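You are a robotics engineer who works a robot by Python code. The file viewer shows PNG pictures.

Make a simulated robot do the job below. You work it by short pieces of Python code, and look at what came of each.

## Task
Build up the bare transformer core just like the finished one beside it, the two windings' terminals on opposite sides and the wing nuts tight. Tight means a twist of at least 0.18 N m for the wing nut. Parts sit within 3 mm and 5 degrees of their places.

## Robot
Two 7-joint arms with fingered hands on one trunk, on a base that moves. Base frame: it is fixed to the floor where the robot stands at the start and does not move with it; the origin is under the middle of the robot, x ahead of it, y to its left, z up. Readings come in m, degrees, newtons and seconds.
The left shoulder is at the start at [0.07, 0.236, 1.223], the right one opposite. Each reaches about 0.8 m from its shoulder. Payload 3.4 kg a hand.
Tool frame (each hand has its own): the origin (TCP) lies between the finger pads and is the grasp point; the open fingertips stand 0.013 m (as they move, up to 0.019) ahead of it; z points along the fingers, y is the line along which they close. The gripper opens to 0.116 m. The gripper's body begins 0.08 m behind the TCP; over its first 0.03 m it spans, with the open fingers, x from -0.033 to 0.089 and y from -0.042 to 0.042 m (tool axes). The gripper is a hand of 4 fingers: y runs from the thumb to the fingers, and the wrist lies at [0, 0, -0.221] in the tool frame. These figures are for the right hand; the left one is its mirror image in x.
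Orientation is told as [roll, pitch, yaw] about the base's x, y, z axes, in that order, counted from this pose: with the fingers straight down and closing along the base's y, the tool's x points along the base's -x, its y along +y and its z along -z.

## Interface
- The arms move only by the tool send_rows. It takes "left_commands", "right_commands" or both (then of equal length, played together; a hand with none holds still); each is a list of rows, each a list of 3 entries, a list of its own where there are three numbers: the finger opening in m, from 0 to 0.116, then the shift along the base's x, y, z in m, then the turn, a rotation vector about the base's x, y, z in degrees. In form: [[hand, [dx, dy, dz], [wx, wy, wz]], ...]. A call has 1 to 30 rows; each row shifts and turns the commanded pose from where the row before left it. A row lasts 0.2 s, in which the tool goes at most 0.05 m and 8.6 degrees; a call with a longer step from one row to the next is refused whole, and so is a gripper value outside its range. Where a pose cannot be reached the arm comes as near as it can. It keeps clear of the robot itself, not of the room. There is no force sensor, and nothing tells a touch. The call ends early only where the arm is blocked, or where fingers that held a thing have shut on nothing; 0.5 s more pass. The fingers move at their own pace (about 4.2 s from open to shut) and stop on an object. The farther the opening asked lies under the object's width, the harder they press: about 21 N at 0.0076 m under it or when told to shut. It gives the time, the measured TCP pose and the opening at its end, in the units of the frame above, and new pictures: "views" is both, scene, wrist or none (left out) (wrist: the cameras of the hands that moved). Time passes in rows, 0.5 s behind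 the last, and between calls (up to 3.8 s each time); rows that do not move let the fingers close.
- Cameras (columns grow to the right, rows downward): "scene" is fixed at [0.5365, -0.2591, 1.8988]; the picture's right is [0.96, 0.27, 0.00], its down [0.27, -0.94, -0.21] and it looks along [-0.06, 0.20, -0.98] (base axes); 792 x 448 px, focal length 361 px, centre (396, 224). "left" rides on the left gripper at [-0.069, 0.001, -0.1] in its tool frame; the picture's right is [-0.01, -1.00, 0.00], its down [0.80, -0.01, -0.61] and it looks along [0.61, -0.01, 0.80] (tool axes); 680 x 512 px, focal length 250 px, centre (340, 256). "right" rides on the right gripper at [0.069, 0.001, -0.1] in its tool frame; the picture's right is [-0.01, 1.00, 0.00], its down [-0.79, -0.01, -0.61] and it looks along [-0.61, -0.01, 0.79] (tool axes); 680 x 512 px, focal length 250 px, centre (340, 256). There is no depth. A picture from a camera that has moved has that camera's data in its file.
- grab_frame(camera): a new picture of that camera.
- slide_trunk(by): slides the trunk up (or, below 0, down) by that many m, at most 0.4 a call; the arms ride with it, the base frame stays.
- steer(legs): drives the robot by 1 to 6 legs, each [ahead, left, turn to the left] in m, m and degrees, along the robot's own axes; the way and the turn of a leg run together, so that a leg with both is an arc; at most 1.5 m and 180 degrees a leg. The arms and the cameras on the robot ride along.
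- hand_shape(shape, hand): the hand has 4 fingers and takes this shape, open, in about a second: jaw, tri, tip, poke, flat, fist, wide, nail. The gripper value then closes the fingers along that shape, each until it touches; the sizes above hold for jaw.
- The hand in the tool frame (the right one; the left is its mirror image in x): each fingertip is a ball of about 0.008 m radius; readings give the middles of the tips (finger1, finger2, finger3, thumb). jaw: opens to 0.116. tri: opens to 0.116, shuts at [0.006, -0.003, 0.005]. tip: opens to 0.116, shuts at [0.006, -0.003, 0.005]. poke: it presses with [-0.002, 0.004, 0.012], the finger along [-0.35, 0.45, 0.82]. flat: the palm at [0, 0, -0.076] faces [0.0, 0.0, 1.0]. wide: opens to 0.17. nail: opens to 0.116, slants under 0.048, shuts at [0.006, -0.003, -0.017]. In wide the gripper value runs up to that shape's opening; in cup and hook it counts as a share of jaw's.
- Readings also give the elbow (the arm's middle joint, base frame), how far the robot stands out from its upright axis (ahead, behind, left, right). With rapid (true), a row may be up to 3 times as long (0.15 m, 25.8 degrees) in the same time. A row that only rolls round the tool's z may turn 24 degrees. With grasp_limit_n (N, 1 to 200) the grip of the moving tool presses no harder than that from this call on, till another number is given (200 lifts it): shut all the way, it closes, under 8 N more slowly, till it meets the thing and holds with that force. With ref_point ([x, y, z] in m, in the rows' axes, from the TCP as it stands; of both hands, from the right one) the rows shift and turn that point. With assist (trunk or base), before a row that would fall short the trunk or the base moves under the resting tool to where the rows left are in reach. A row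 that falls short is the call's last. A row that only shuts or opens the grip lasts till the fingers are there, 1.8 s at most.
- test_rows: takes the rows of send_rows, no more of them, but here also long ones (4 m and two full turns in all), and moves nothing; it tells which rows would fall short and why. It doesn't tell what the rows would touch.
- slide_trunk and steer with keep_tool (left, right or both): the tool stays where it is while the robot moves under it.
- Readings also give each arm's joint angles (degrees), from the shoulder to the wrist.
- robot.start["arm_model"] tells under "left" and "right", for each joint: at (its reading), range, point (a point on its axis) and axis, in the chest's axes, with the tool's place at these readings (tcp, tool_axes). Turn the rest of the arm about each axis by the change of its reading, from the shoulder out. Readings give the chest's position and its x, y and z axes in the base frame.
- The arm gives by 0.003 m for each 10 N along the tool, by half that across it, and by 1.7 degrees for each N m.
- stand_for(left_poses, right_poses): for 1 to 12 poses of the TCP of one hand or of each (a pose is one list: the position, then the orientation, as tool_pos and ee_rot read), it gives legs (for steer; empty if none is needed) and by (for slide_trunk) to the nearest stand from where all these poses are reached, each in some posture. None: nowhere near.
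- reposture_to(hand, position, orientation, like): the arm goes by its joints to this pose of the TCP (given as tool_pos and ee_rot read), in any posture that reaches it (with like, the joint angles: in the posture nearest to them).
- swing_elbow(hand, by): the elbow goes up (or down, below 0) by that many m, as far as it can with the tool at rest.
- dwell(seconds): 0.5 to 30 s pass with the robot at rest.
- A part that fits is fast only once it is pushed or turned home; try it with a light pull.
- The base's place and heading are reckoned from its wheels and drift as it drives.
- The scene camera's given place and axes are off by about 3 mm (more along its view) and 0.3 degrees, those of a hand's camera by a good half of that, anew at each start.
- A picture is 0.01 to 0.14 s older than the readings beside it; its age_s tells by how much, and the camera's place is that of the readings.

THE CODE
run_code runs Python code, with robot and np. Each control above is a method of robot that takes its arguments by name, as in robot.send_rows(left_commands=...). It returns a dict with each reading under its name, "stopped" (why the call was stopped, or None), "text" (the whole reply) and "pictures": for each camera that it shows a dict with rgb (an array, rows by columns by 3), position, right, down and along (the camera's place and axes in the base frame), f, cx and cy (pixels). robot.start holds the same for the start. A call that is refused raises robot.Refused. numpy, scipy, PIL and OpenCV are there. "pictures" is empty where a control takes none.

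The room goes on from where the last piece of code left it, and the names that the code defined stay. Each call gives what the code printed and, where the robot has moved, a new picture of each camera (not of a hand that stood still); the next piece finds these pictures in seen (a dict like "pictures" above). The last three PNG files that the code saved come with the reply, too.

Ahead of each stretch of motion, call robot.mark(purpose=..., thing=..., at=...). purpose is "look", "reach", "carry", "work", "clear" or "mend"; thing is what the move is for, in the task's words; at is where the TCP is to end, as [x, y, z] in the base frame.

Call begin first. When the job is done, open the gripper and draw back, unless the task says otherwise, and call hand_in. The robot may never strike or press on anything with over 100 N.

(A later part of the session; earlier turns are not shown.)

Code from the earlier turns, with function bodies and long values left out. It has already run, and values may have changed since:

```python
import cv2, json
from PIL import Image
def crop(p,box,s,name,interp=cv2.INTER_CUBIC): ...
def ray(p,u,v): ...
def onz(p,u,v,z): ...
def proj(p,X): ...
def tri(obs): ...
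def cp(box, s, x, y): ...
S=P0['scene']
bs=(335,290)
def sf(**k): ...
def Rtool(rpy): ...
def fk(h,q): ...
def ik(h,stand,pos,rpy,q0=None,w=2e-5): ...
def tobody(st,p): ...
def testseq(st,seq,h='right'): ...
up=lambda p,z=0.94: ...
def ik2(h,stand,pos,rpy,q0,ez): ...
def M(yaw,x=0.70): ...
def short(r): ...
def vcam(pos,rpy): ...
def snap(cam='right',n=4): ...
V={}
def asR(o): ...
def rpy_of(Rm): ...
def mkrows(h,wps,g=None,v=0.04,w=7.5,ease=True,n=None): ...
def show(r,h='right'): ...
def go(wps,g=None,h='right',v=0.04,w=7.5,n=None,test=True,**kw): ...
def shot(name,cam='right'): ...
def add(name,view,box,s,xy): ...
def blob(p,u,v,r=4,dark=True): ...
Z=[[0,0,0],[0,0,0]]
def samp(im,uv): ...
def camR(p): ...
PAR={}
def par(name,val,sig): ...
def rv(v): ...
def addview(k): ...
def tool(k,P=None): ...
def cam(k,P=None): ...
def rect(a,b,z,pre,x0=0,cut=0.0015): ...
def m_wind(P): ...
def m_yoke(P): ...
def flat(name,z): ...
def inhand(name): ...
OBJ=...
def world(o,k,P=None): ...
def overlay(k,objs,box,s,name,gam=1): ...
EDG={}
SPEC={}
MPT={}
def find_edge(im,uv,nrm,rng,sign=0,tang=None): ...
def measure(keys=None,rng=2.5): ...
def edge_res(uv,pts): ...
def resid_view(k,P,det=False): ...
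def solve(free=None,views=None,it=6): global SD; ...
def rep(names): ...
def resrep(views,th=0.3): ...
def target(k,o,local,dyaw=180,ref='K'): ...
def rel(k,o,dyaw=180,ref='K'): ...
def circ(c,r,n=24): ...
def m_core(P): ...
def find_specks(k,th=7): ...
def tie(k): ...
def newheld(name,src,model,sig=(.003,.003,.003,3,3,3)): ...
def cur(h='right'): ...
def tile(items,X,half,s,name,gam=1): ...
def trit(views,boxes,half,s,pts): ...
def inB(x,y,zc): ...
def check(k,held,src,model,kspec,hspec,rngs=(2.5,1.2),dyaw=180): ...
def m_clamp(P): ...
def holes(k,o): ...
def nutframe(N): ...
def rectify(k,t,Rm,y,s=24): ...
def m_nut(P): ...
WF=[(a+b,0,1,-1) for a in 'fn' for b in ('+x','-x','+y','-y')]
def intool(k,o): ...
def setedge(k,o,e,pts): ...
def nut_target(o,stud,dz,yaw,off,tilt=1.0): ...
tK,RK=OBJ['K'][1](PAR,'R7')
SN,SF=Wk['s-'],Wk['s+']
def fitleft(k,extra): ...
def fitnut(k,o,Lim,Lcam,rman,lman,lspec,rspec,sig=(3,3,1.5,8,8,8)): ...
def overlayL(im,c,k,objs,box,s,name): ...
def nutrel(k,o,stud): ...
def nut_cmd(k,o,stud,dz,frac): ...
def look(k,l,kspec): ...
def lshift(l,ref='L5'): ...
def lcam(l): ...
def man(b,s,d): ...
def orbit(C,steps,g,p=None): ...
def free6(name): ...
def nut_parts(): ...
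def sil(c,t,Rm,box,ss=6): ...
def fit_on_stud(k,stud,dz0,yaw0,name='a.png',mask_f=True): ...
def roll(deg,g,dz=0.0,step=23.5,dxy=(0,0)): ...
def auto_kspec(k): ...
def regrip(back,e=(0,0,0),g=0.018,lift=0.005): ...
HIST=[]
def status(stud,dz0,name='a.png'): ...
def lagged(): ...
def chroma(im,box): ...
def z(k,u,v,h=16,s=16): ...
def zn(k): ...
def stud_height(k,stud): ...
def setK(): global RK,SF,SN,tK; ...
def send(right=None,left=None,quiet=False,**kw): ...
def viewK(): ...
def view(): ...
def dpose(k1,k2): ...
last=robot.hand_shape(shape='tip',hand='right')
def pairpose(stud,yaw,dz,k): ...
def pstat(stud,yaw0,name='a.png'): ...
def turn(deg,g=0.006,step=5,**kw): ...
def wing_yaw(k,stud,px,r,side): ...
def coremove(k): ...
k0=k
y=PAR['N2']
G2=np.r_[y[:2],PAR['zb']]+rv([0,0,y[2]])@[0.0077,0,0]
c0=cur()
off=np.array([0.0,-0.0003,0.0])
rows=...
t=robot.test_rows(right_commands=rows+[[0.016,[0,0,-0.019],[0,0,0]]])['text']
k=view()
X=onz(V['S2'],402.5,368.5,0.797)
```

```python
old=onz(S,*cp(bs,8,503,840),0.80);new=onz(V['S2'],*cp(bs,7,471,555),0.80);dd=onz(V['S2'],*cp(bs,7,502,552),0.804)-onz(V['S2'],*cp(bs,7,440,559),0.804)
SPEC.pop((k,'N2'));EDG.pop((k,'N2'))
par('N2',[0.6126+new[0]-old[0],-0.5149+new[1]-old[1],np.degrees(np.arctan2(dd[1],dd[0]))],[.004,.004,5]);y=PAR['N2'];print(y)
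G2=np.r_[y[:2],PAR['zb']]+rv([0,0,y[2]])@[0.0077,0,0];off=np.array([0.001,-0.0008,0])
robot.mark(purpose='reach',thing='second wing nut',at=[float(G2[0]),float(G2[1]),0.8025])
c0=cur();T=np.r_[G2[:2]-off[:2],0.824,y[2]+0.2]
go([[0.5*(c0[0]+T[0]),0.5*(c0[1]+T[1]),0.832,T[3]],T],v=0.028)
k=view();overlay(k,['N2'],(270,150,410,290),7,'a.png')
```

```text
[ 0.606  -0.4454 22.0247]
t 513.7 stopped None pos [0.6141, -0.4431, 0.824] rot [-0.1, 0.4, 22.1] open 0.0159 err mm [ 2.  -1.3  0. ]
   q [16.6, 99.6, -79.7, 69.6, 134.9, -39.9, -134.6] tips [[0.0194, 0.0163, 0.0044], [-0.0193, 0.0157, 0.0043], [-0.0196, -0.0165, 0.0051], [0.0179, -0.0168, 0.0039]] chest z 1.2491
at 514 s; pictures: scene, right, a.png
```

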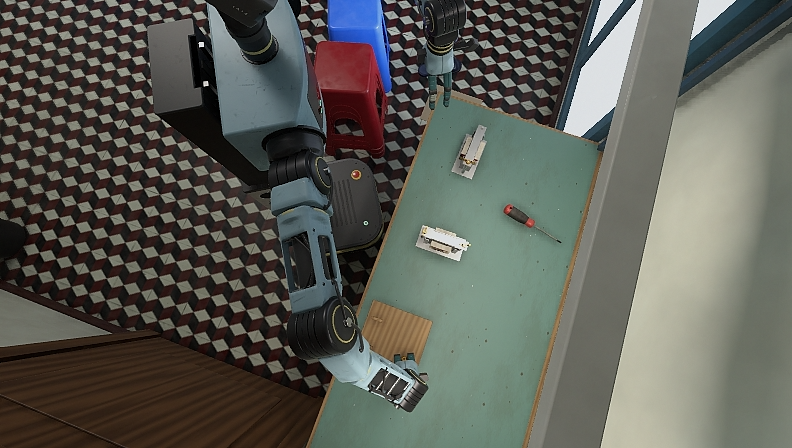

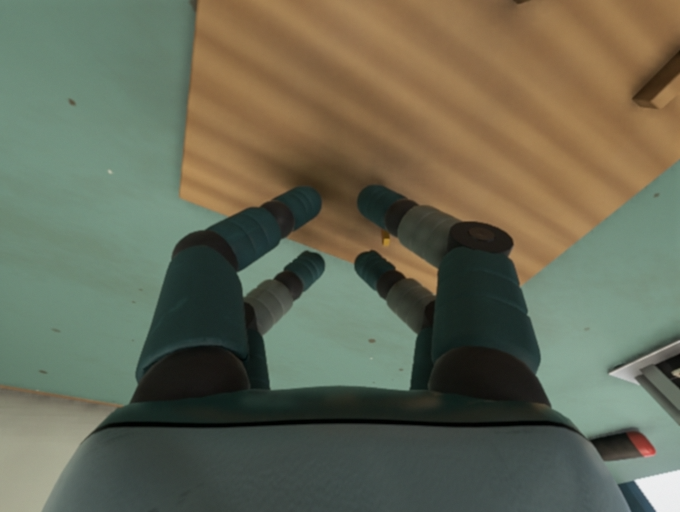

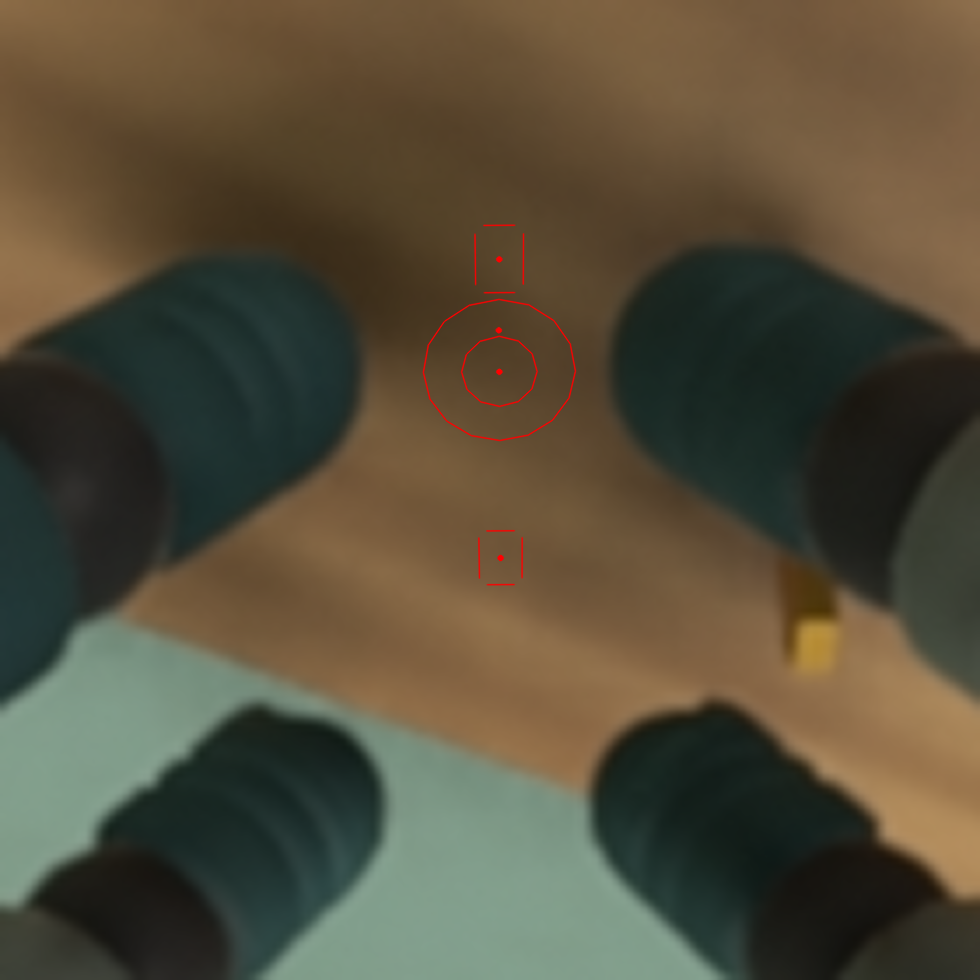

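```python
k0=k;k=view();print('change',np.abs(V[k]['rgb']-V[k0]['rgb'])[225:250,375:400].max())
X=onz(cam(k),*cp((270,150),7,816,646),PAR['zb'][0]+0.0159)-rv([0,0,24.6])@[0.0123,0,0];print(X)
assert np.abs(V[k]['rgb']-V[k0]['rgb'])[225:250,375:400].max()<15
par('N2',[X[0],X[1],24.6],[.003,.003,5]);y=PAR['N2']
G2=np.r_[y[:2],PAR['zb']]+rv([0,0,y[2]])@[0.0077,0,0];off=tool(k)[0]-V[k]['cmd']['p'];print(off)
robot.mark(purpose='reach',thing='second wing nut',at=[float(G2[0]),float(G2[1]),0.8025])
go([np.r_[G2[:2]-off[:2],0.822,y[2]+0.2]],v=0.014)
k=view();overlay(k,['N2'],(270,150,410,290),7,'a.png')
```

```text
change 5.25
[ 0.6044 -0.4187  0.8041]
[ 0.0021 -0.0015 -0.0004]
t 515.3 stopped None pos [0.61, -0.4135, 0.8212] rot [0.1, 0.1, 24.5] open 0.0159 err mm [ 0.7  0.6 -0.8]
   q [15.6, 102.0, -78.1, 77.6, 129.6, -36.4, -129.6] tips [[0.0194, 0.0163, 0.0044], [-0.0193, 0.0157, 0.0043], [-0.0196, -0.0165, 0.0051], [0.0179, -0.0168, 0.0039]] chest z 1.2491
at 515 s; pictures: scene, right, a.png
```

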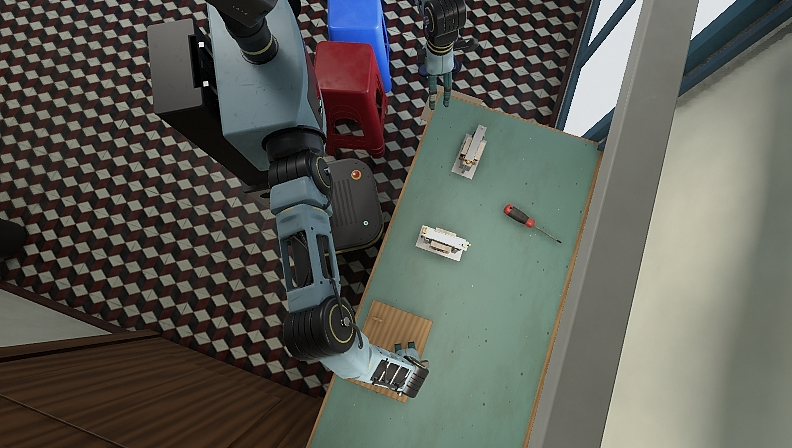

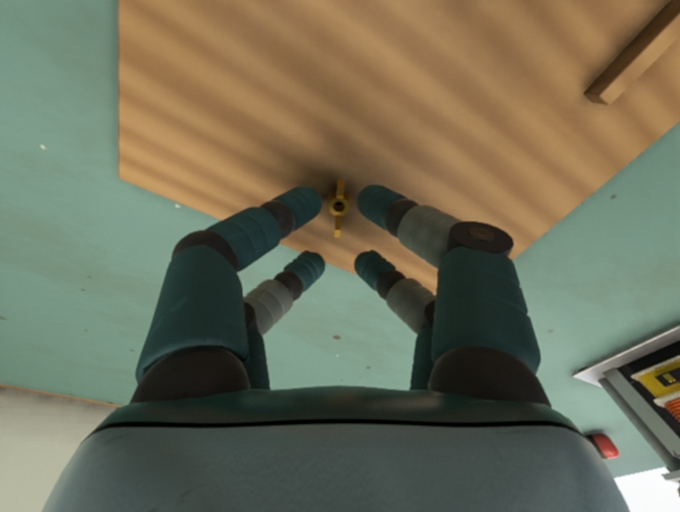

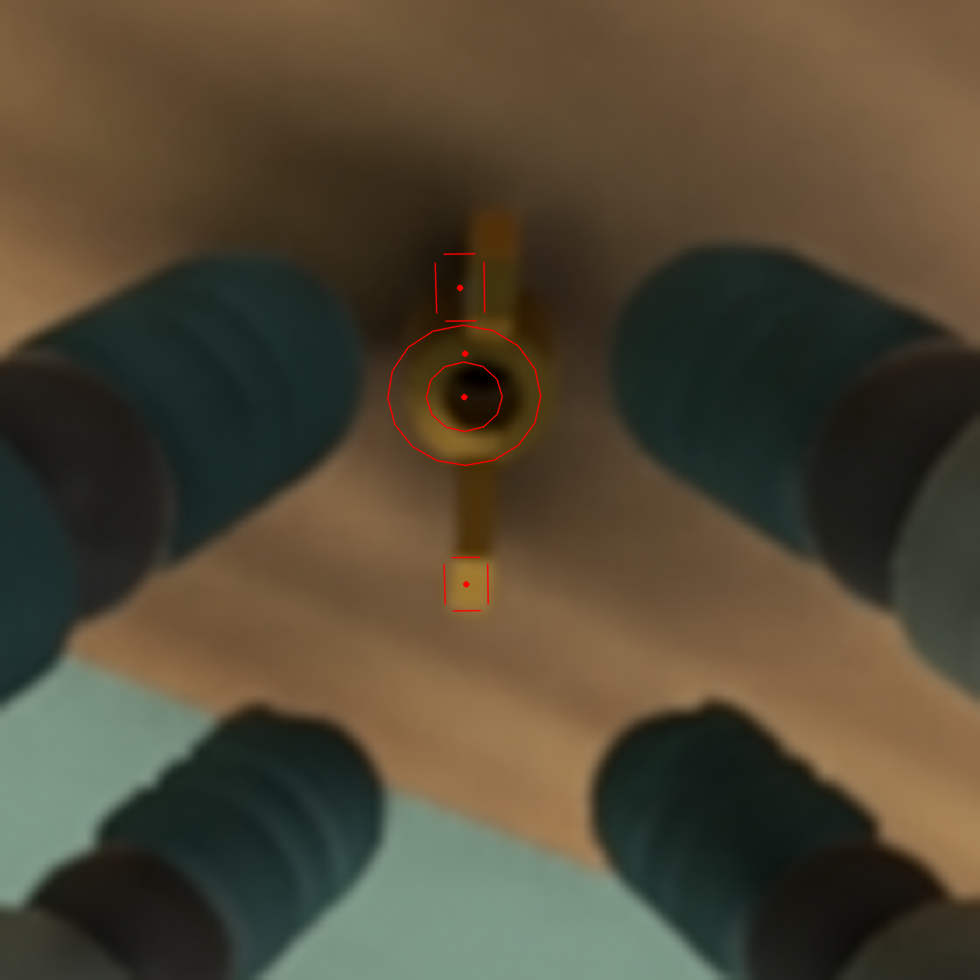

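```python
bb=(270,150);MPT[(k,'N2')]={'c':cp(bb,7,482,398),'w+':cp(bb,7,472,584),'w-':cp(bb,7,493,290)}
solve(['N2'],[k]);rep(['N2']);intool(k,'N2');y=PAR['N2']
G2=np.r_[y[:2],PAR['zb']]+rv([0,0,y[2]])@[0.0072,0.0002,0.0100+0.0045];off=tool(k)[0]-V[k]['cmd']['p'];print(off)
go([np.r_[G2-off,y[2]+0.2]],g=0.012,v=0.007)
k=view();SPEC[(k,'N2')]=[('O',0.6,1.4,-1),('I',0,1,1)]+WF[:4]
for r_ in (2.5,1.0):
    measure([k],rng=r_);solve(['v'+k],[k])
xn=intool(k,'N2');overlay(k,['N2'],(290,165,390,275),9,'a.png',gam=0.7)
assert abs(xn[0]+0.0072)<0.0013 and abs(xn[1])<0.0015
send(right=[[0.0]+Z,[0.0]+Z],grasp_limit_n=12)
k=view();newheld('Nh',xn,m_nut,(.002,.002,.0007,3,3,3));overlay(k,['Nh'],(290,165,390,275),9,'b.png',gam=0.7)
```

```text
N2 [ 0.6039 -0.4174 20.2722] +- [0.0001 0.0001 0.5153]
R1124 N2 in hand mm [ -7.02  -0.33 -33.47] deg [ 0.06 -0.11 -4.3 ]
[ 0.0009 -0.0001 -0.0004]
t 516.6 stopped None pos [0.6103, -0.4156, 0.8036] rot [-0.2, 0.3, 20.3] open 0.0111 err mm [ 0.6 -0.9  0.6]
   q [14.9, 98.4, -78.0, 74.4, 129.0, -35.8, -125.4] tips [[0.0193, 0.0143, 0.0029], [-0.0197, 0.0146, 0.0036], [-0.0189, -0.0134, 0.0049], [0.0194, -0.0137, 0.0054]] chest z 1.2491
R1125 N2 in hand mm [ -7.23  -0.17 -14.88] deg [ 0.26 -0.37  0.03]
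t 517.9 stopped None pos [0.6103, -0.4156, 0.8035] rot [-0.2, 0.3, 20.3] open 0.0 err mm [ 0.6 -0.9  0.5]
   q [14.9, 98.4, -77.9, 74.4, 128.9, -35.8, -125.3] tips [[0.0188, 0.0076, 0.0043], [-0.0188, 0.0059, 0.004], [-0.0188, -0.0048, 0.0036], [0.0193, -0.0055, 0.0036]] chest z 1.2491
at 518 s; pictures: scene, right, a.png, b.png
```

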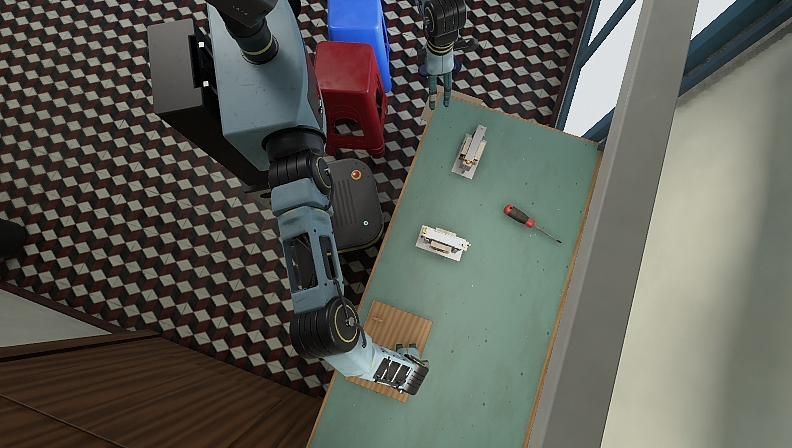

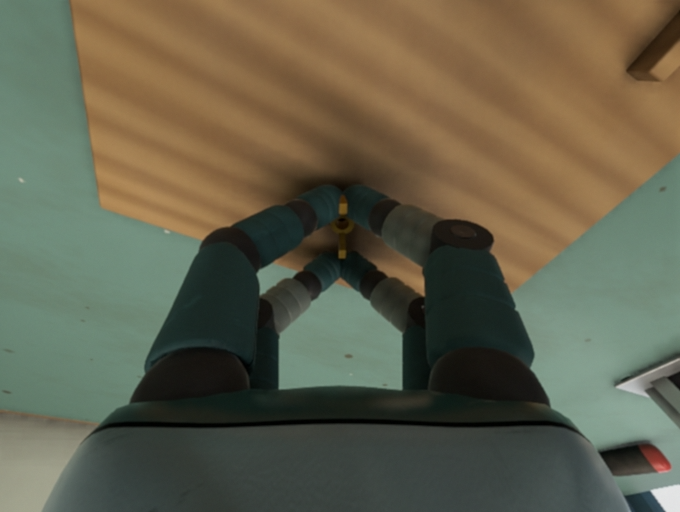

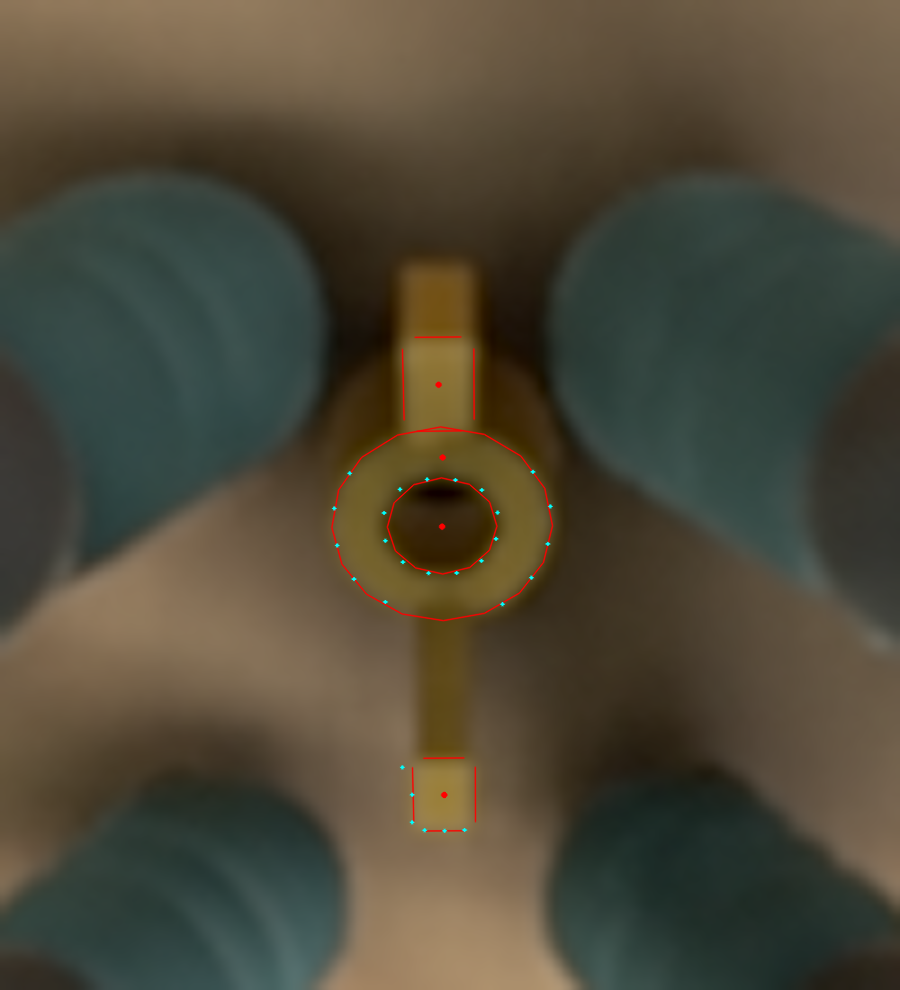

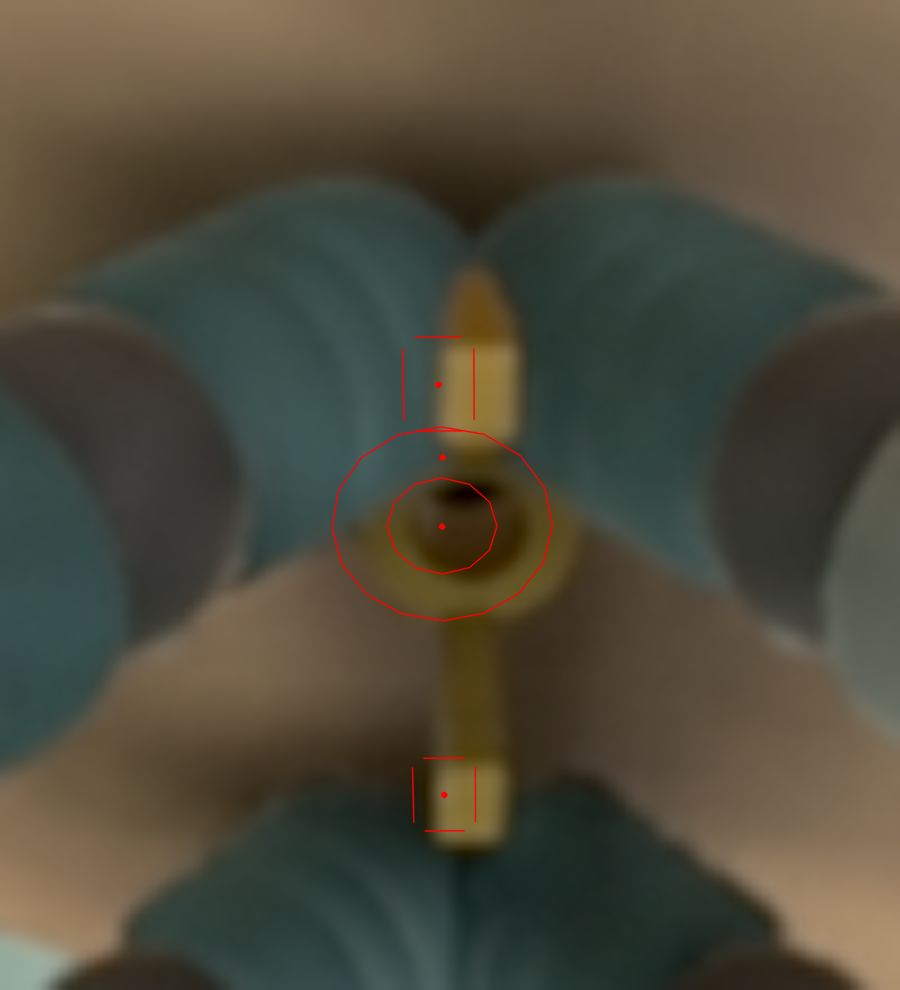

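```python
bb=(290,165);kg=k
MPT[(k,'Nh')]={'c':cp(bb,9,470,532),'w+':cp(bb,9,470,804),'w-':cp(bb,9,480,394)};solve(['Nh'],[k]);rep(['Nh'])
# far stud from the pictures that showed it since the core slid
for kk,uv in (('R1114',(611,183)),('R1113',(534,233)),('R1108',(66,144)),('R1102',(603,31))):
    print(kk,proj(cam(kk),SF).round(1))
bxs=tile(['R1114','R1113','R1108','R1102'],SF,16,12,'c.png');print(bxs)
robot.mark(purpose='carry',thing='second wing nut',at=[float(SF[0]),float(SF[1]),0.889])
send(right=[[0.0,[0,0,0.004],[0,0,0]],[0.0,[0,0,0.007],[0,0,0]]])
k=view()
def track(k1,k2,box):
    f=lambda k:((V[k]['rgb'][...,0]-V[k]['rgb'][...,2])/(V[k]['rgb'][...,0]+V[k]['rgb'][...,2]+10)).astype(np.float32)
    x0,y0,x1,y1=box;a=cv2.resize(f(k1)[y0:y1,x0:x1],None,fx=5,fy=5,interpolation=cv2.INTER_CUBIC);b=cv2.resize(f(k2)[y0-6:y1+6,x0-6:x1+6],None,fx=5,fy=5,interpolation=cv2.INTER_CUBIC)
    r=cv2.matchTemplate(b,a,cv2.TM_CCOEFF_NORMED);_,m,_,l=cv2.minMaxLoc(r);return np.array(l)/5-6,m
d,m=track(kg,k,(336,252,349,262));print(d,m);overlay(k,['Nh'],(290,165,390,275),9,'a.png',gam=0.7)
assert np.abs(d).max()<1.5 and m>0.8
T=nut_target('Nh',SF,0.006,120,np.array([0,0,0.0003]),0.0);print(T);c0=cur();m=T.copy();m[1]-=0.012;m[2]+=0.014
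go([[c0[0]+0.005,c0[1]+0.02,0.865,26],[0.655,-0.25,0.92,45],[0.685,-0.06,0.935,70],[0.66,0.18,0.925,103],np.r_[m[:5],118],T],v=0.044,w=8.2)
k=view();overlay(k,['K','Nh'],(200,30,560,330),3,'a.png');overlay(k,['Nh'],(290,165,390,275),9,'b.png',gam=0.7)
```

```text
Nh [-0.0069  0.0012 -0.0146 -1.0076 -0.1465 -1.3108] +- [0.0005 0.0003 0.0006 1.1695 0.8366 0.4554]
R1114 [612.9 185.3]
R1113 [539.6 235.6]
R1108 [ 64.8 148.1]
R1102 [603.7  32.8]
[(596, 169), (523, 219), (48, 132), (587, 16)]
t 518.9 stopped None pos [0.6102, -0.4152, 0.8135] rot [-0.3, 0.3, 20.3] open 0.0 err mm [ 0.5 -0.5 -0.5]
   q [15.0, 100.4, -77.8, 76.2, 129.0, -36.2, -125.1] tips [[0.0188, 0.0076, 0.0043], [-0.0188, 0.0059, 0.004], [-0.0188, -0.0048, 0.0036], [0.0193, -0.0055, 0.0036]] chest z 1.2491
[0. 0.] 0.973506510257721
[  0.6437   0.3133   0.8974   0.       0.     120.    ]
t 523.9 stopped None pos [0.6447, 0.3128, 0.8978] rot [-0.2, 0.1, 119.5] open 0.0 err mm [ 1.  -0.5  0.4]
   q [61.3, 0.0, -58.0, 48.5, 47.8, -91.5, -142.0] tips [[0.0188, 0.0076, 0.0043], [-0.0188, 0.0059, 0.004], [-0.0188, -0.0048, 0.0036], [0.0193, -0.0055, 0.0036]] chest z 1.2484
at 524 s; pictures: scene, right, c.png, a.png, b.png
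```

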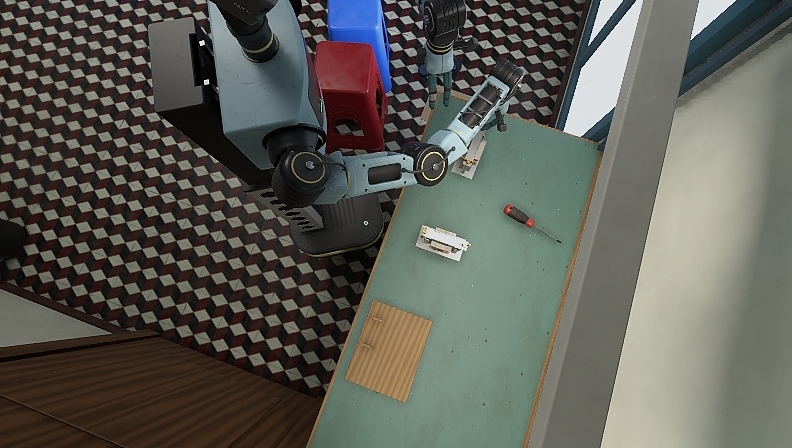

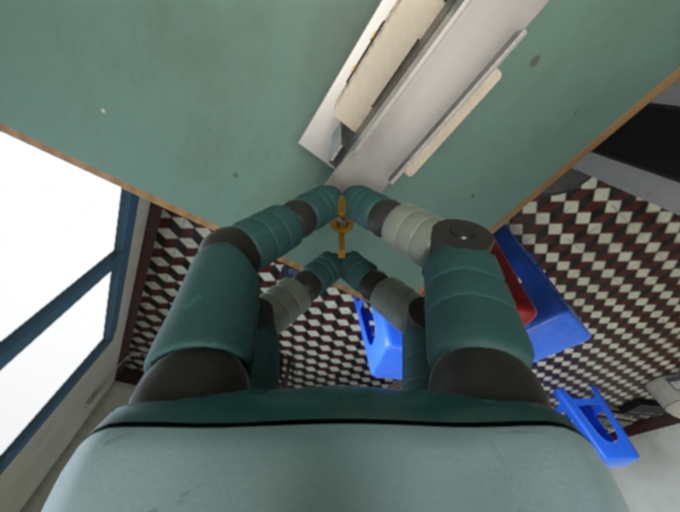

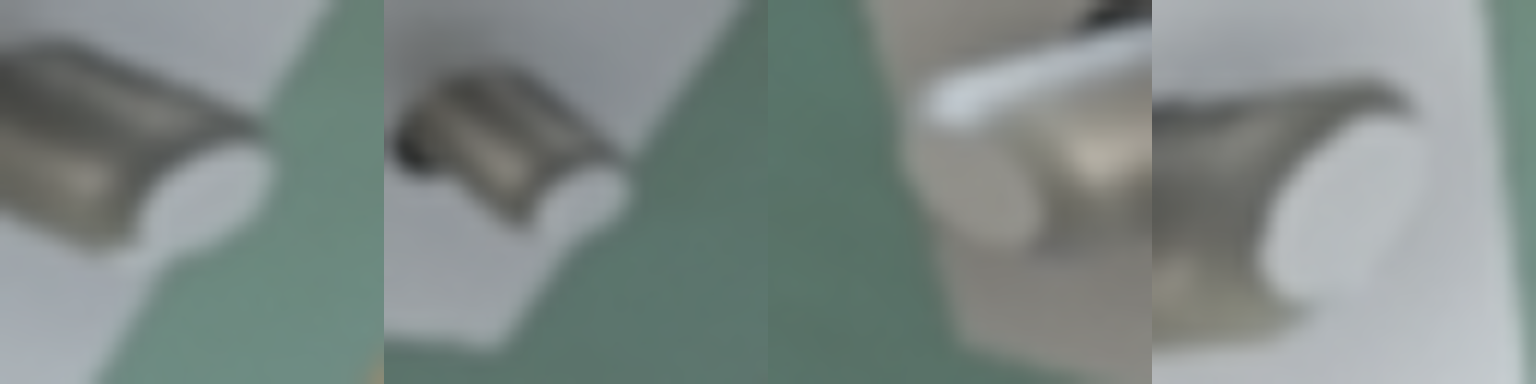

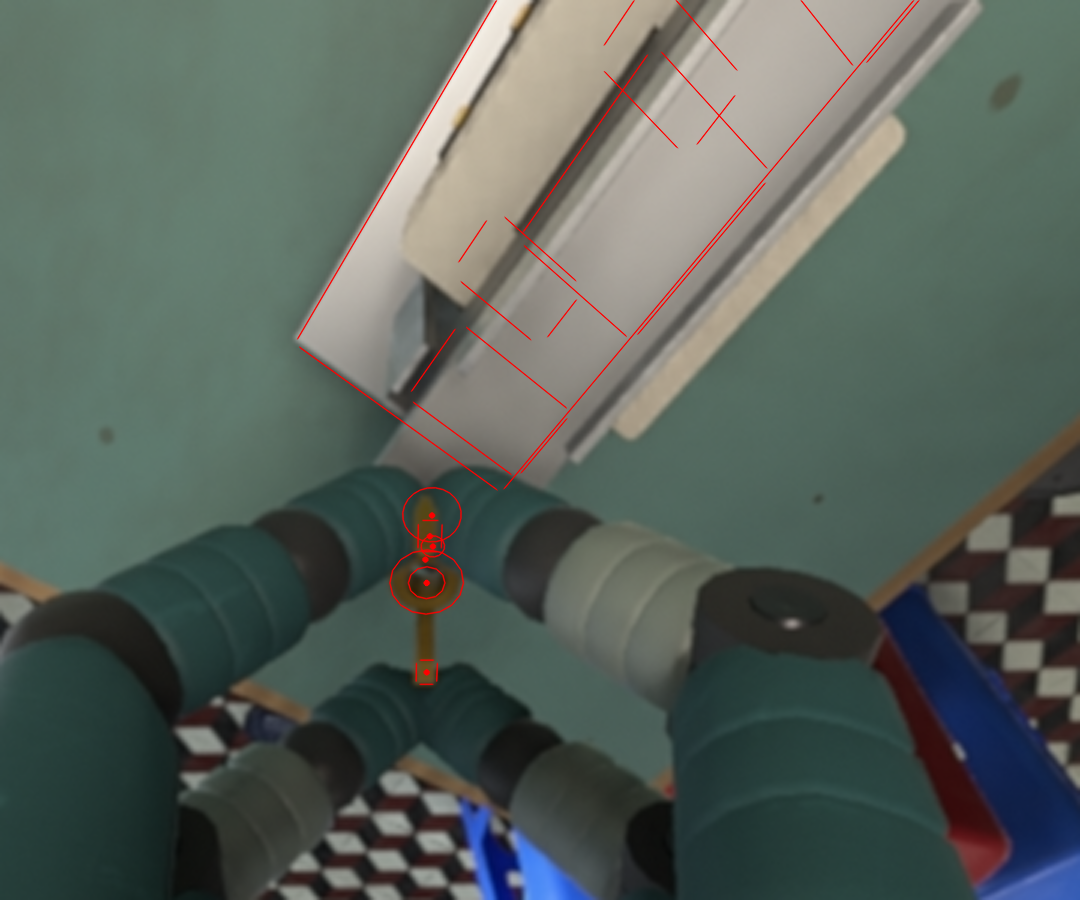

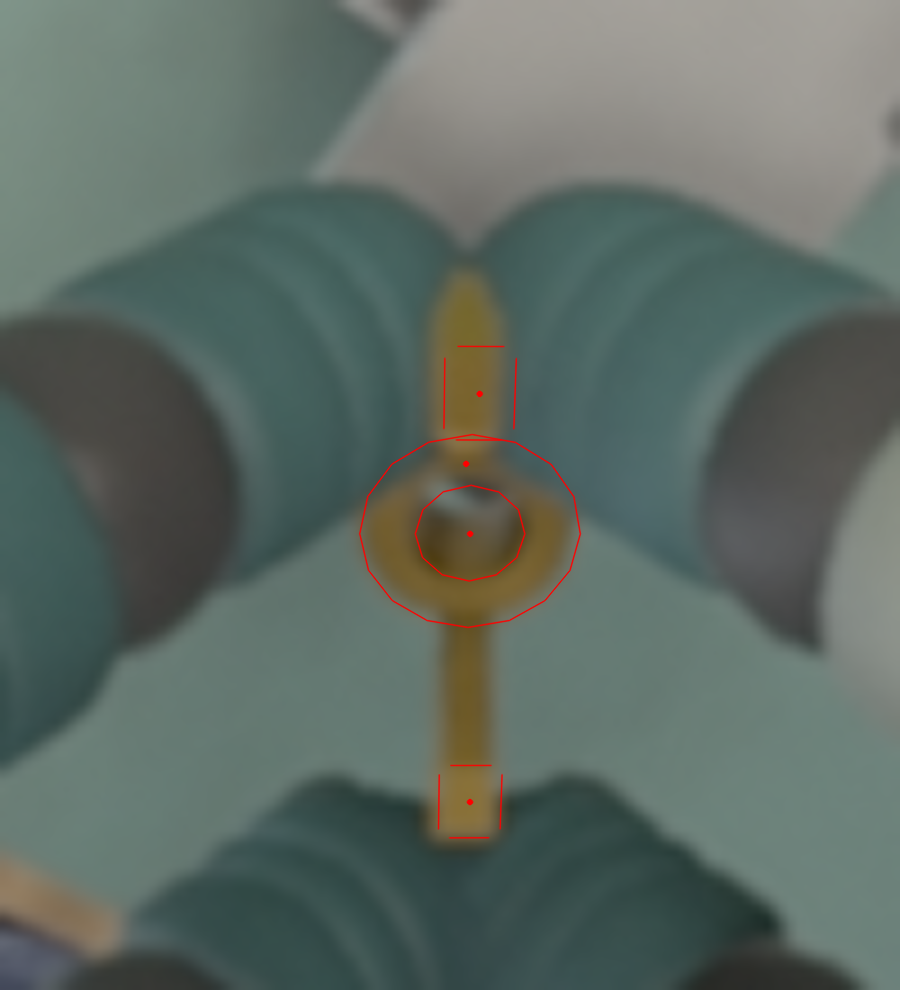

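```python
kh=k;SPEC[(k,'K')]=[('p-y',0.42,1),('p+x',0,.42)]
MPT.pop((kg,'Nh'));MPT[(k,'Nh')]={'c':cp(bb,9,468,531),'w+':cp(bb,9,465,805),'w-':cp(bb,9,466,395)}
for r_ in (2.5,1.2):
    measure([k],rng=r_);solve(['v'+k,'Nh'],[k])
rep(['v'+k,'Nh']);resrep([k],0.15);nutrel(k,'Nh',SF)
# cross-check on the clamp bar's two side edges
c=cam(k);ys=[]
for s in (1,-1):
    X=tK+np.array([[xx,s*0.0132,0.0849] for xx in np.linspace(0.039,0.043 if s>0 else 0.052,4)])@RK.T;uv=proj(c,X);dn=proj(c,X+RK@[0,0.001,0])-uv;tt=(uv[-1]-uv[0])/np.linalg.norm(uv[-1]-uv[0]);n=np.array([-tt[1],tt[0]])
    gr=np.repeat((V[k]['rgb'][...,1]-V[k]['rgb'][...,0])[...,None],3,2);pts=find_edge(gr,uv,[n]*4,3);print(s,[(RK.T@(onz(c,*q,tK[2]+0.0849)-tK))[1].round(4) for q in pts])
overlay(k,['K'],(280,110,420,220),8,'a.png')
```

```text
vR1128 [-0.0003  0.0011  0.      0.0823  0.051   0.0109] +- [0.0001 0.0002 0.0002 0.0532 0.049  0.039 ]
Nh [-0.007   0.0013 -0.0146  1.2078  0.023  -0.3812] +- [0.0005 0.0003 0.0006 1.1783 0.8769 0.4552]
R1128 [('K:p+x', -0.43), ('Nh:c', [-0.1, 0.3]), ('Nh:w+', [0.0, -0.3]), ('sp12:', [-0.6, 0.5]), ('sp51:', [-0.3, -0.3]), ('sp11:', [0.5, -1.9]), ('sp56:', [0.3, 0.3]), ('sp72:', [-0.6, 0.2])]
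nut bottom - stud top mm [0.94 0.83 5.74] axis [0.015 0.009 1.   ] tilt 1.0 yaw 119.2
1 [np.float64(0.0127), np.float64(0.0127), np.float64(0.0128), np.float64(0.0126)]
-1 [np.float64(-0.0139), np.float64(-0.0143)]
at 524 s; pictures: a.png
```

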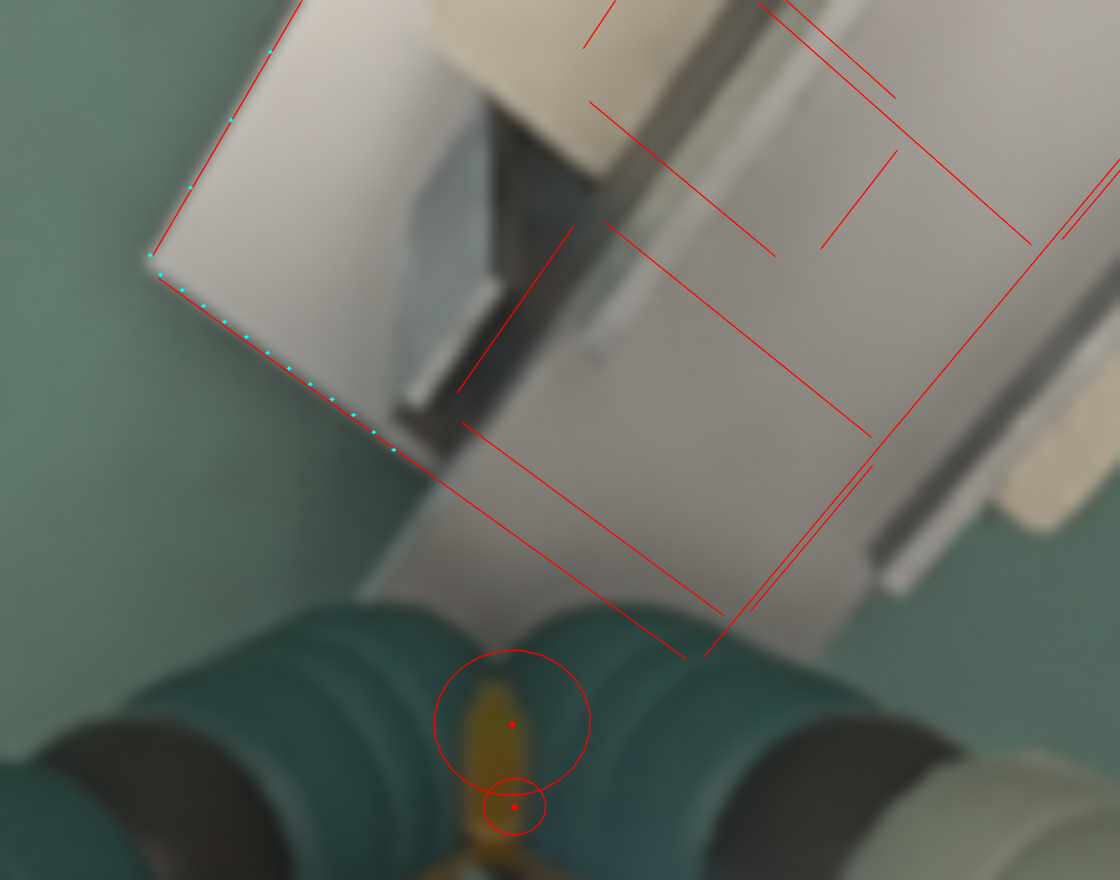

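```python
def nview():
    k=view();SPEC[(k,'K')]=SPEC[(kh,'K')]
    for r_ in (2.5,1.2):
        measure([k],rng=r_);solve(['v'+k],[k])
    rep(['v'+k]);resrep([k],0.3);nutrel(k,'Nh',SF);print('slip',track(kh,k,(336,252,349,262)),track(kh,k,(332,222,353,236)));return k,OBJ['Nh'][1](PAR,k)[0]-SF
send(right=[[0.0,[-0.0009,-0.001,-0.002],[0,0,0]],[0.0,[0,0,-0.0016],[0,0,0]]])
k,e=nview();e[1]+=0.0002
assert np.linalg.norm(e[:2])<0.0015
send(right=[[0.0,[-0.7*e[0],-0.7*e[1],-0.0006],[0,0,0]]]+[[0.0,[0,0,(-0.003-e[2]+0.0006)/3],[0,0,0]]]*3)
k,e=nview();overlay(k,['Nh'],(290,165,390,275),9,'b.png',gam=0.7)
```

```text
t 524.8 stopped None pos [0.6433, 0.313, 0.8927] rot [-0.2, 0.1, 119.5] open 0.0 err mm [ 0.5  0.7 -1.1]
   q [60.7, 0.4, -58.2, 49.2, 47.7, -91.3, -141.9] tips [[0.0188, 0.0076, 0.0043], [-0.0188, 0.0059, 0.004], [-0.0188, -0.0048, 0.0036], [0.0193, -0.0055, 0.0036]] chest z 1.2484
vR1129 [ 0.      0.0002  0.0002  0.0092 -0.0052 -0.023 ] +- [0.0001 0.0001 0.0001 0.0524 0.0463 0.0302]
R1129 [('sp51:', [-0.3, -0.4])]
nut bottom - stud top mm [-0.08 -0.33  1.38] axis [0.014 0.012 1.   ] tilt 1.1 yaw 119.1
slip (array([0., 0.]), 0.9989646673202515) (array([0.2, 0. ]), 0.9864184260368347)
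t 525.9 stopped None pos [0.6443, 0.3124, 0.8885] rot [-0.2, 0.2, 119.5] open 0.0 err mm [ 1.4  0.  -0.9]
   q [60.6, 0.0, -58.3, 48.1, 47.5, -90.6, -142.2] tips [[0.0188, 0.0076, 0.0043], [-0.0188, 0.0059, 0.004], [-0.0188, -0.0048, 0.0036], [0.0193, -0.0055, 0.0036]] chest z 1.2484
vR1130 [-0.0003  0.0011  0.0003  0.071   0.0325  0.0015] +- [0.0001 0.0001 0.0002 0.053  0.0479 0.035 ]
R1130 [('sp11:', [1.2, -2.2])]
nut bottom - stud top mm [-0.04 -0.13 -3.13] axis [0.014 0.012 1.   ] tilt 1.1 yaw 119.2
slip (array([0., 0.]), 0.9978145956993103) (array([-0.2, -0.4]), 0.9048365354537964)
at 526 s; pictures: scene, right, b.png
```

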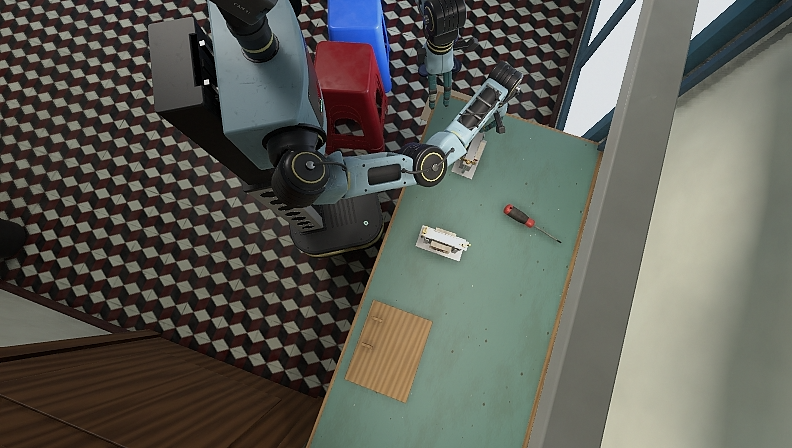

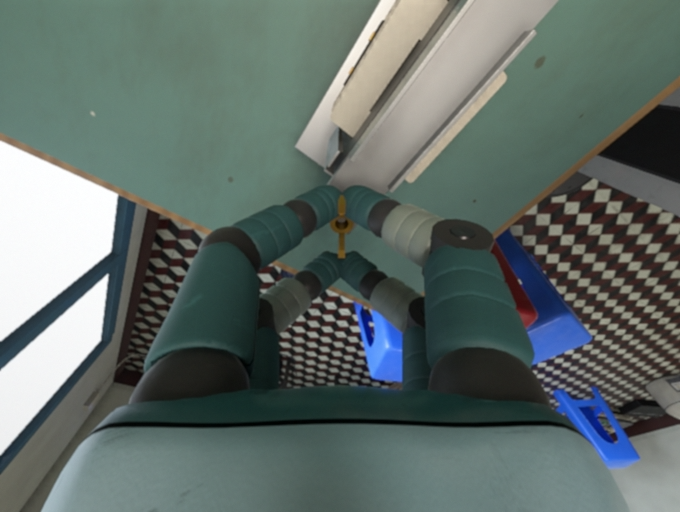

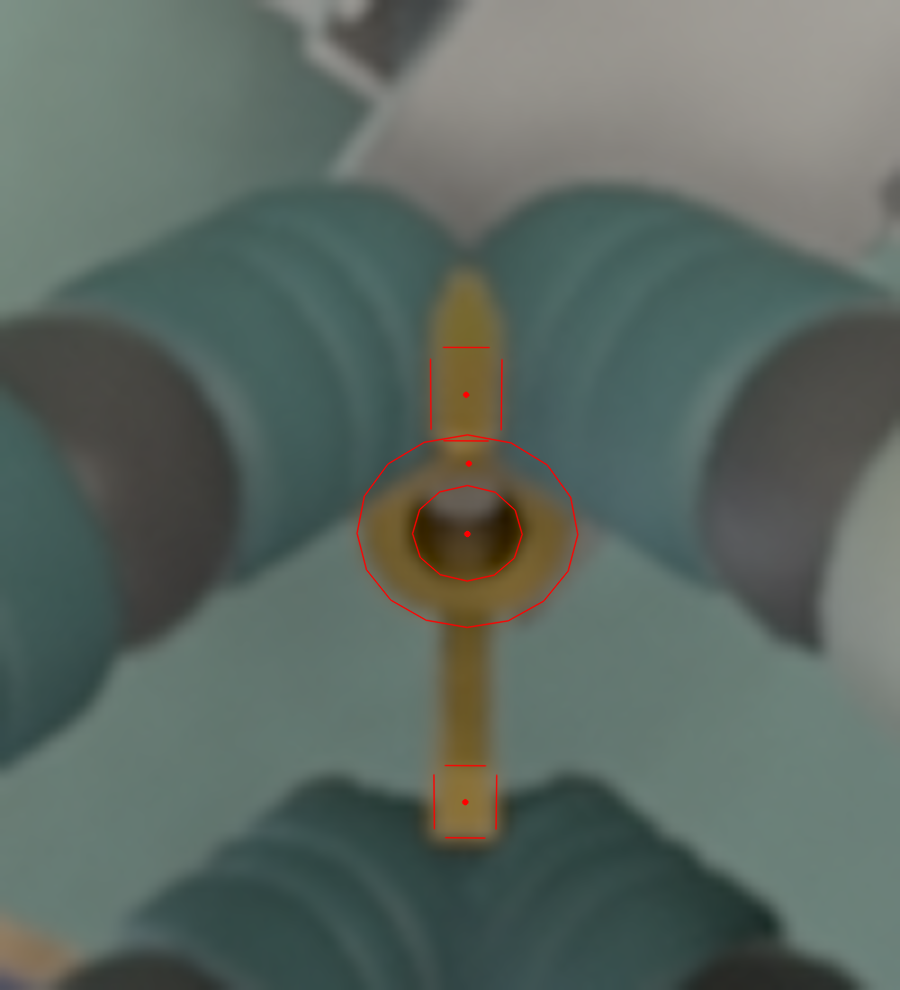

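```python
import inspect
print(last['text'][:1500])
k=view()
print(k, tool(k)[0], rpy_of(tool(k)[1]), (SF-tool(k)[0])*1000)
Image.fromarray(V[k]['rgb'].clip(0,255).astype(np.uint8)).resize((1360,1024),Image.BICUBIC).save('a.png')
for h in HIST[:14]: print(h)
```

```text
clock: 525.9
left_tool_pos: [0.4755, 0.2946, 1.0637]
left_ee_rot: [0.1, 0.0, 28.0]
left_opening: 0.1159
left_shape: jaw
left_fingertips: [[-0.0184, 0.0662, 0.0047], [0.0189, 0.0666, 0.005], [0.0191, -0.0654, 0.005], [-0.0186, -0.0662, 0.0054]]
left_joint angles: [83.2, 22.8, -76.4, 104.8, -93.5, 102.2, -9.1]
left_elbow: [0.2704, 0.5114, 1.2241]
right_tool_pos: [0.6443, 0.3124, 0.8885]
right_ee_rot: [-0.2, 0.2, 119.5]
right_opening: 0.0
right_shape: tip
right_fingertips: [[0.0188, 0.0076, 0.0043], [-0.0188, 0.0059, 0.004], [-0.0188, -0.0048, 0.0036], [0.0193, -0.0055, 0.0036]]
right_joint angles: [60.6, 0.0, -58.3, 48.1, 47.5, -90.6, -142.2]
right_elbow: [0.5018, 0.0384, 1.1287]
right joints allow a turn about the tool's z of: [310.0, -30.0]
trunk travel left (down, up): [-0.755, 0.185]
robot x, y, heading: [0.126, 0.0778, 28.1]
stands out: [0.618, 0.263, 0.377, 0.3]
chest position: [0.1298, 0.0799, 1.2484]
chest axes: [[0.8826, 0.4702, -0.0034], [-0.4702, 0.8826, -0.0003], [0.0028, 0.0018, 1.0]]
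R1131 [0.6441 0.3126 0.8882] [ -0.1479   0.2158 119.5959] [  2.1091  -5.901  -11.1803]
('R42', array([  -5.9249, -134.6354,   -0.0912]), np.float64(-138.35405282031817), np.float64(-0.3540528203181452))
('R43', array([  -6.8404, -135.2656,    0.1066]), np.float64(-138.07129208643042), np.float64(-0.07129208643038965))
('R44', array([  -7.1205, -137.2184,    0.1014]), np.float64(-138.08151201646837), np.float64(-0.08151201646836626))
('R45', array([ -9.3963, -74.0171,  -0.7778]), np.float64(-78.44561797461866), np.float64(-0.4456179746184148))
('R46', array([  -7.6273, -136.5105,    0.1396]), np.float64(-137.97847069939803), np.float64(0.021529300601997647))
('R47', array([  -8.0793, -137.7506,    0.1765]), np.float64(-138.0587466964659), np.float64(-0.05874669646587449))
('R48', array([  -7.5741, -173.8917,    0.3816]), np.float64(-174.09402353776798), np.float64(-0.09402353776789596))
('R49', array([ -6.7786, -25.0898,  -0.2002]), np.float64(-24.149426662501455), np.float64(-0.14942666250129832))
('R50', array([ -5.5874, -52.0889,   0.1824]), np.float64(-50.169512164766324), np.float64(-0.16951216476616082))
('R51', array([ -6.8586, -76.8863,  -0.0436]), np.float64(-76.22453297244938), np.float64(-0.22453297244916826))
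('R52', array([  -6.5635, -103.1989,    0.4798]), np.float64(-101.96648958059988), np.float64(0.03351041940013033))
('R53', array([  -8.3193, -128.5487,   -0.0043]), np.float64(-128.17415416527516), np.float64(-0.17415416527506977))
('R54', array([  -7.4184, -153.6366,    0.0032]), np.float64(-154.0292466368454), np.float64(-0.0292466368453006))
('R55', array([  -7.8799, -178.2133,    0.1841]), np.float64(-178.2012841960791), np.float64(-0.20128419607897285))
at 526 s; pictures: a.png
```

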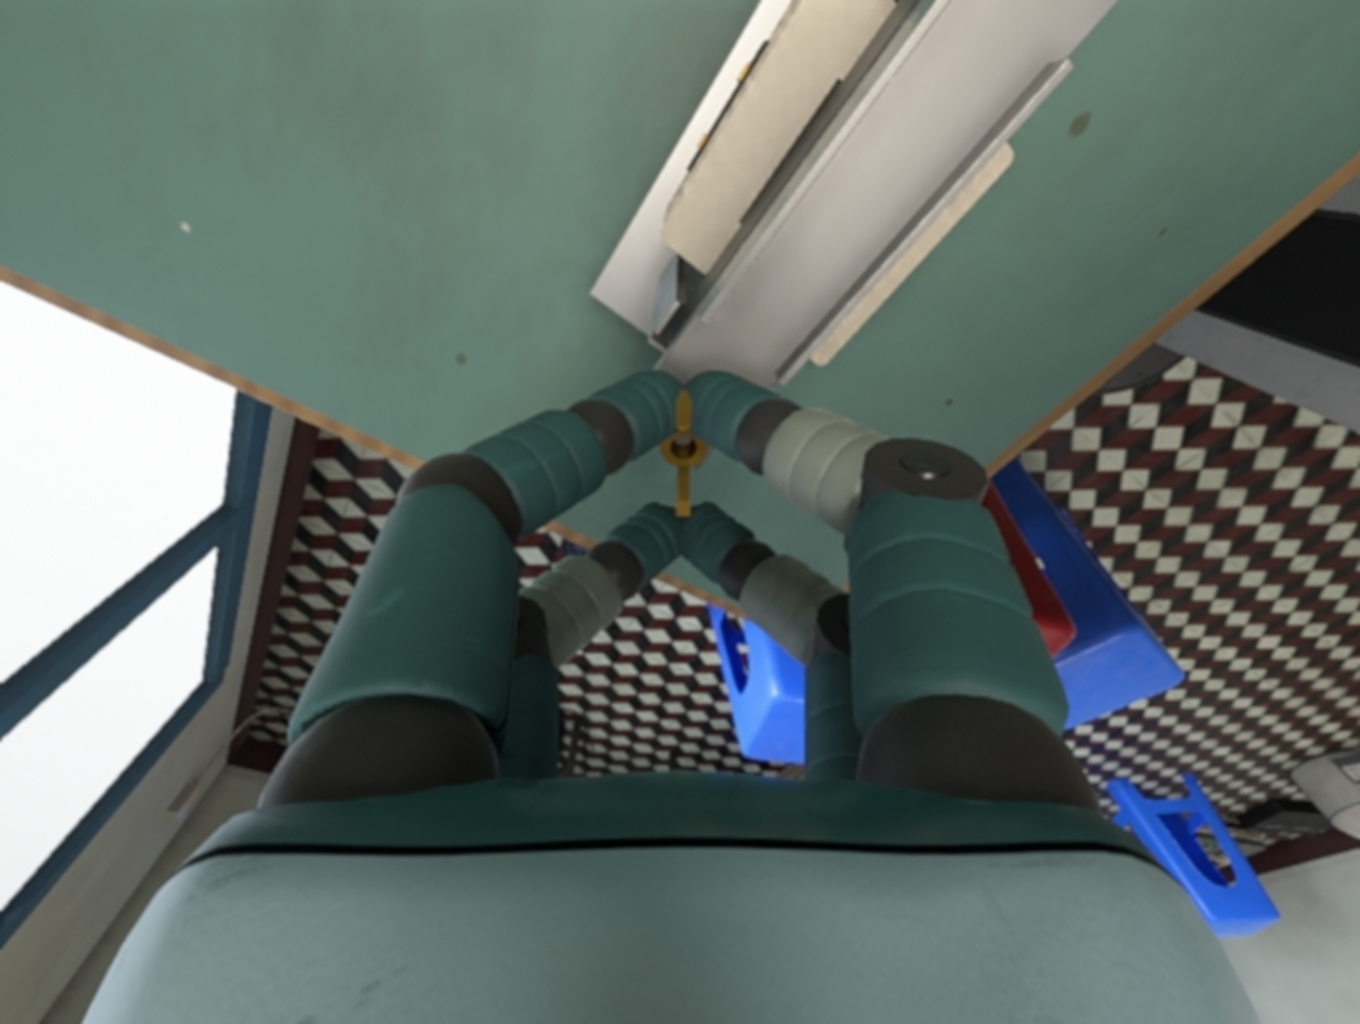

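```python
robot.mark(purpose='work',thing='second wing nut',at=(SF+[0,0,0.0125]).round(4).tolist())
e=SF+[0,0,0.0125]-tool(k)[0]
print('e',e*1000)
rows=[[0.0,[0,0,-0.0012],[0,0,0]],[0.014]+Z,[0.014,[e[0]/2,e[1]/2,(e[2]+0.0012)/2],[0,0,0]],[0.014,[e[0]/2,e[1]/2,(e[2]+0.0012)/2],[0,0,0]]]
print(robot.test_rows(right_commands=rows)['text'])
r=send(right=rows,quiet=True,grasp_limit_n=10)
k,x=status(SF,-0.005)
print(robot.test_rows(right_commands=[[0.0]+Z]+roll(-250,0.0,-0.0015,step=20.9))['text'])
```

```text
e [ 2.1091 -5.901   1.3197]
every row is in reach
right fingertips at the last pose, as now bent (base frame): [[0.648, 0.285, 0.887], [0.631, 0.319, 0.886], [0.641, 0.325, 0.886], [0.659, 0.292, 0.887]]
R1132 nut depth mm -7.95 yaw 118.4 side 0.08 cost 18 | hand yaw 119.50, nut-hand -1.1 deg, nut in hand mm [  1.5  -0.1 -19.9]
   view corr [-0.0001  0.0006  0.0001  0.0481  0.0079 -0.0416] yaw-cmd -0.50 stud-tcp [ -0.5   1.4 -11.9] elbow [0.5062, 0.032, 1.1238]
every row is in reach
right fingertips at the last pose, as now bent (base frame): [[0.669, 0.311, 0.884], [0.645, 0.282, 0.884], [0.622, 0.301, 0.885], [0.646, 0.33, 0.884]]
at 528 s; pictures: scene, right, a.png
```

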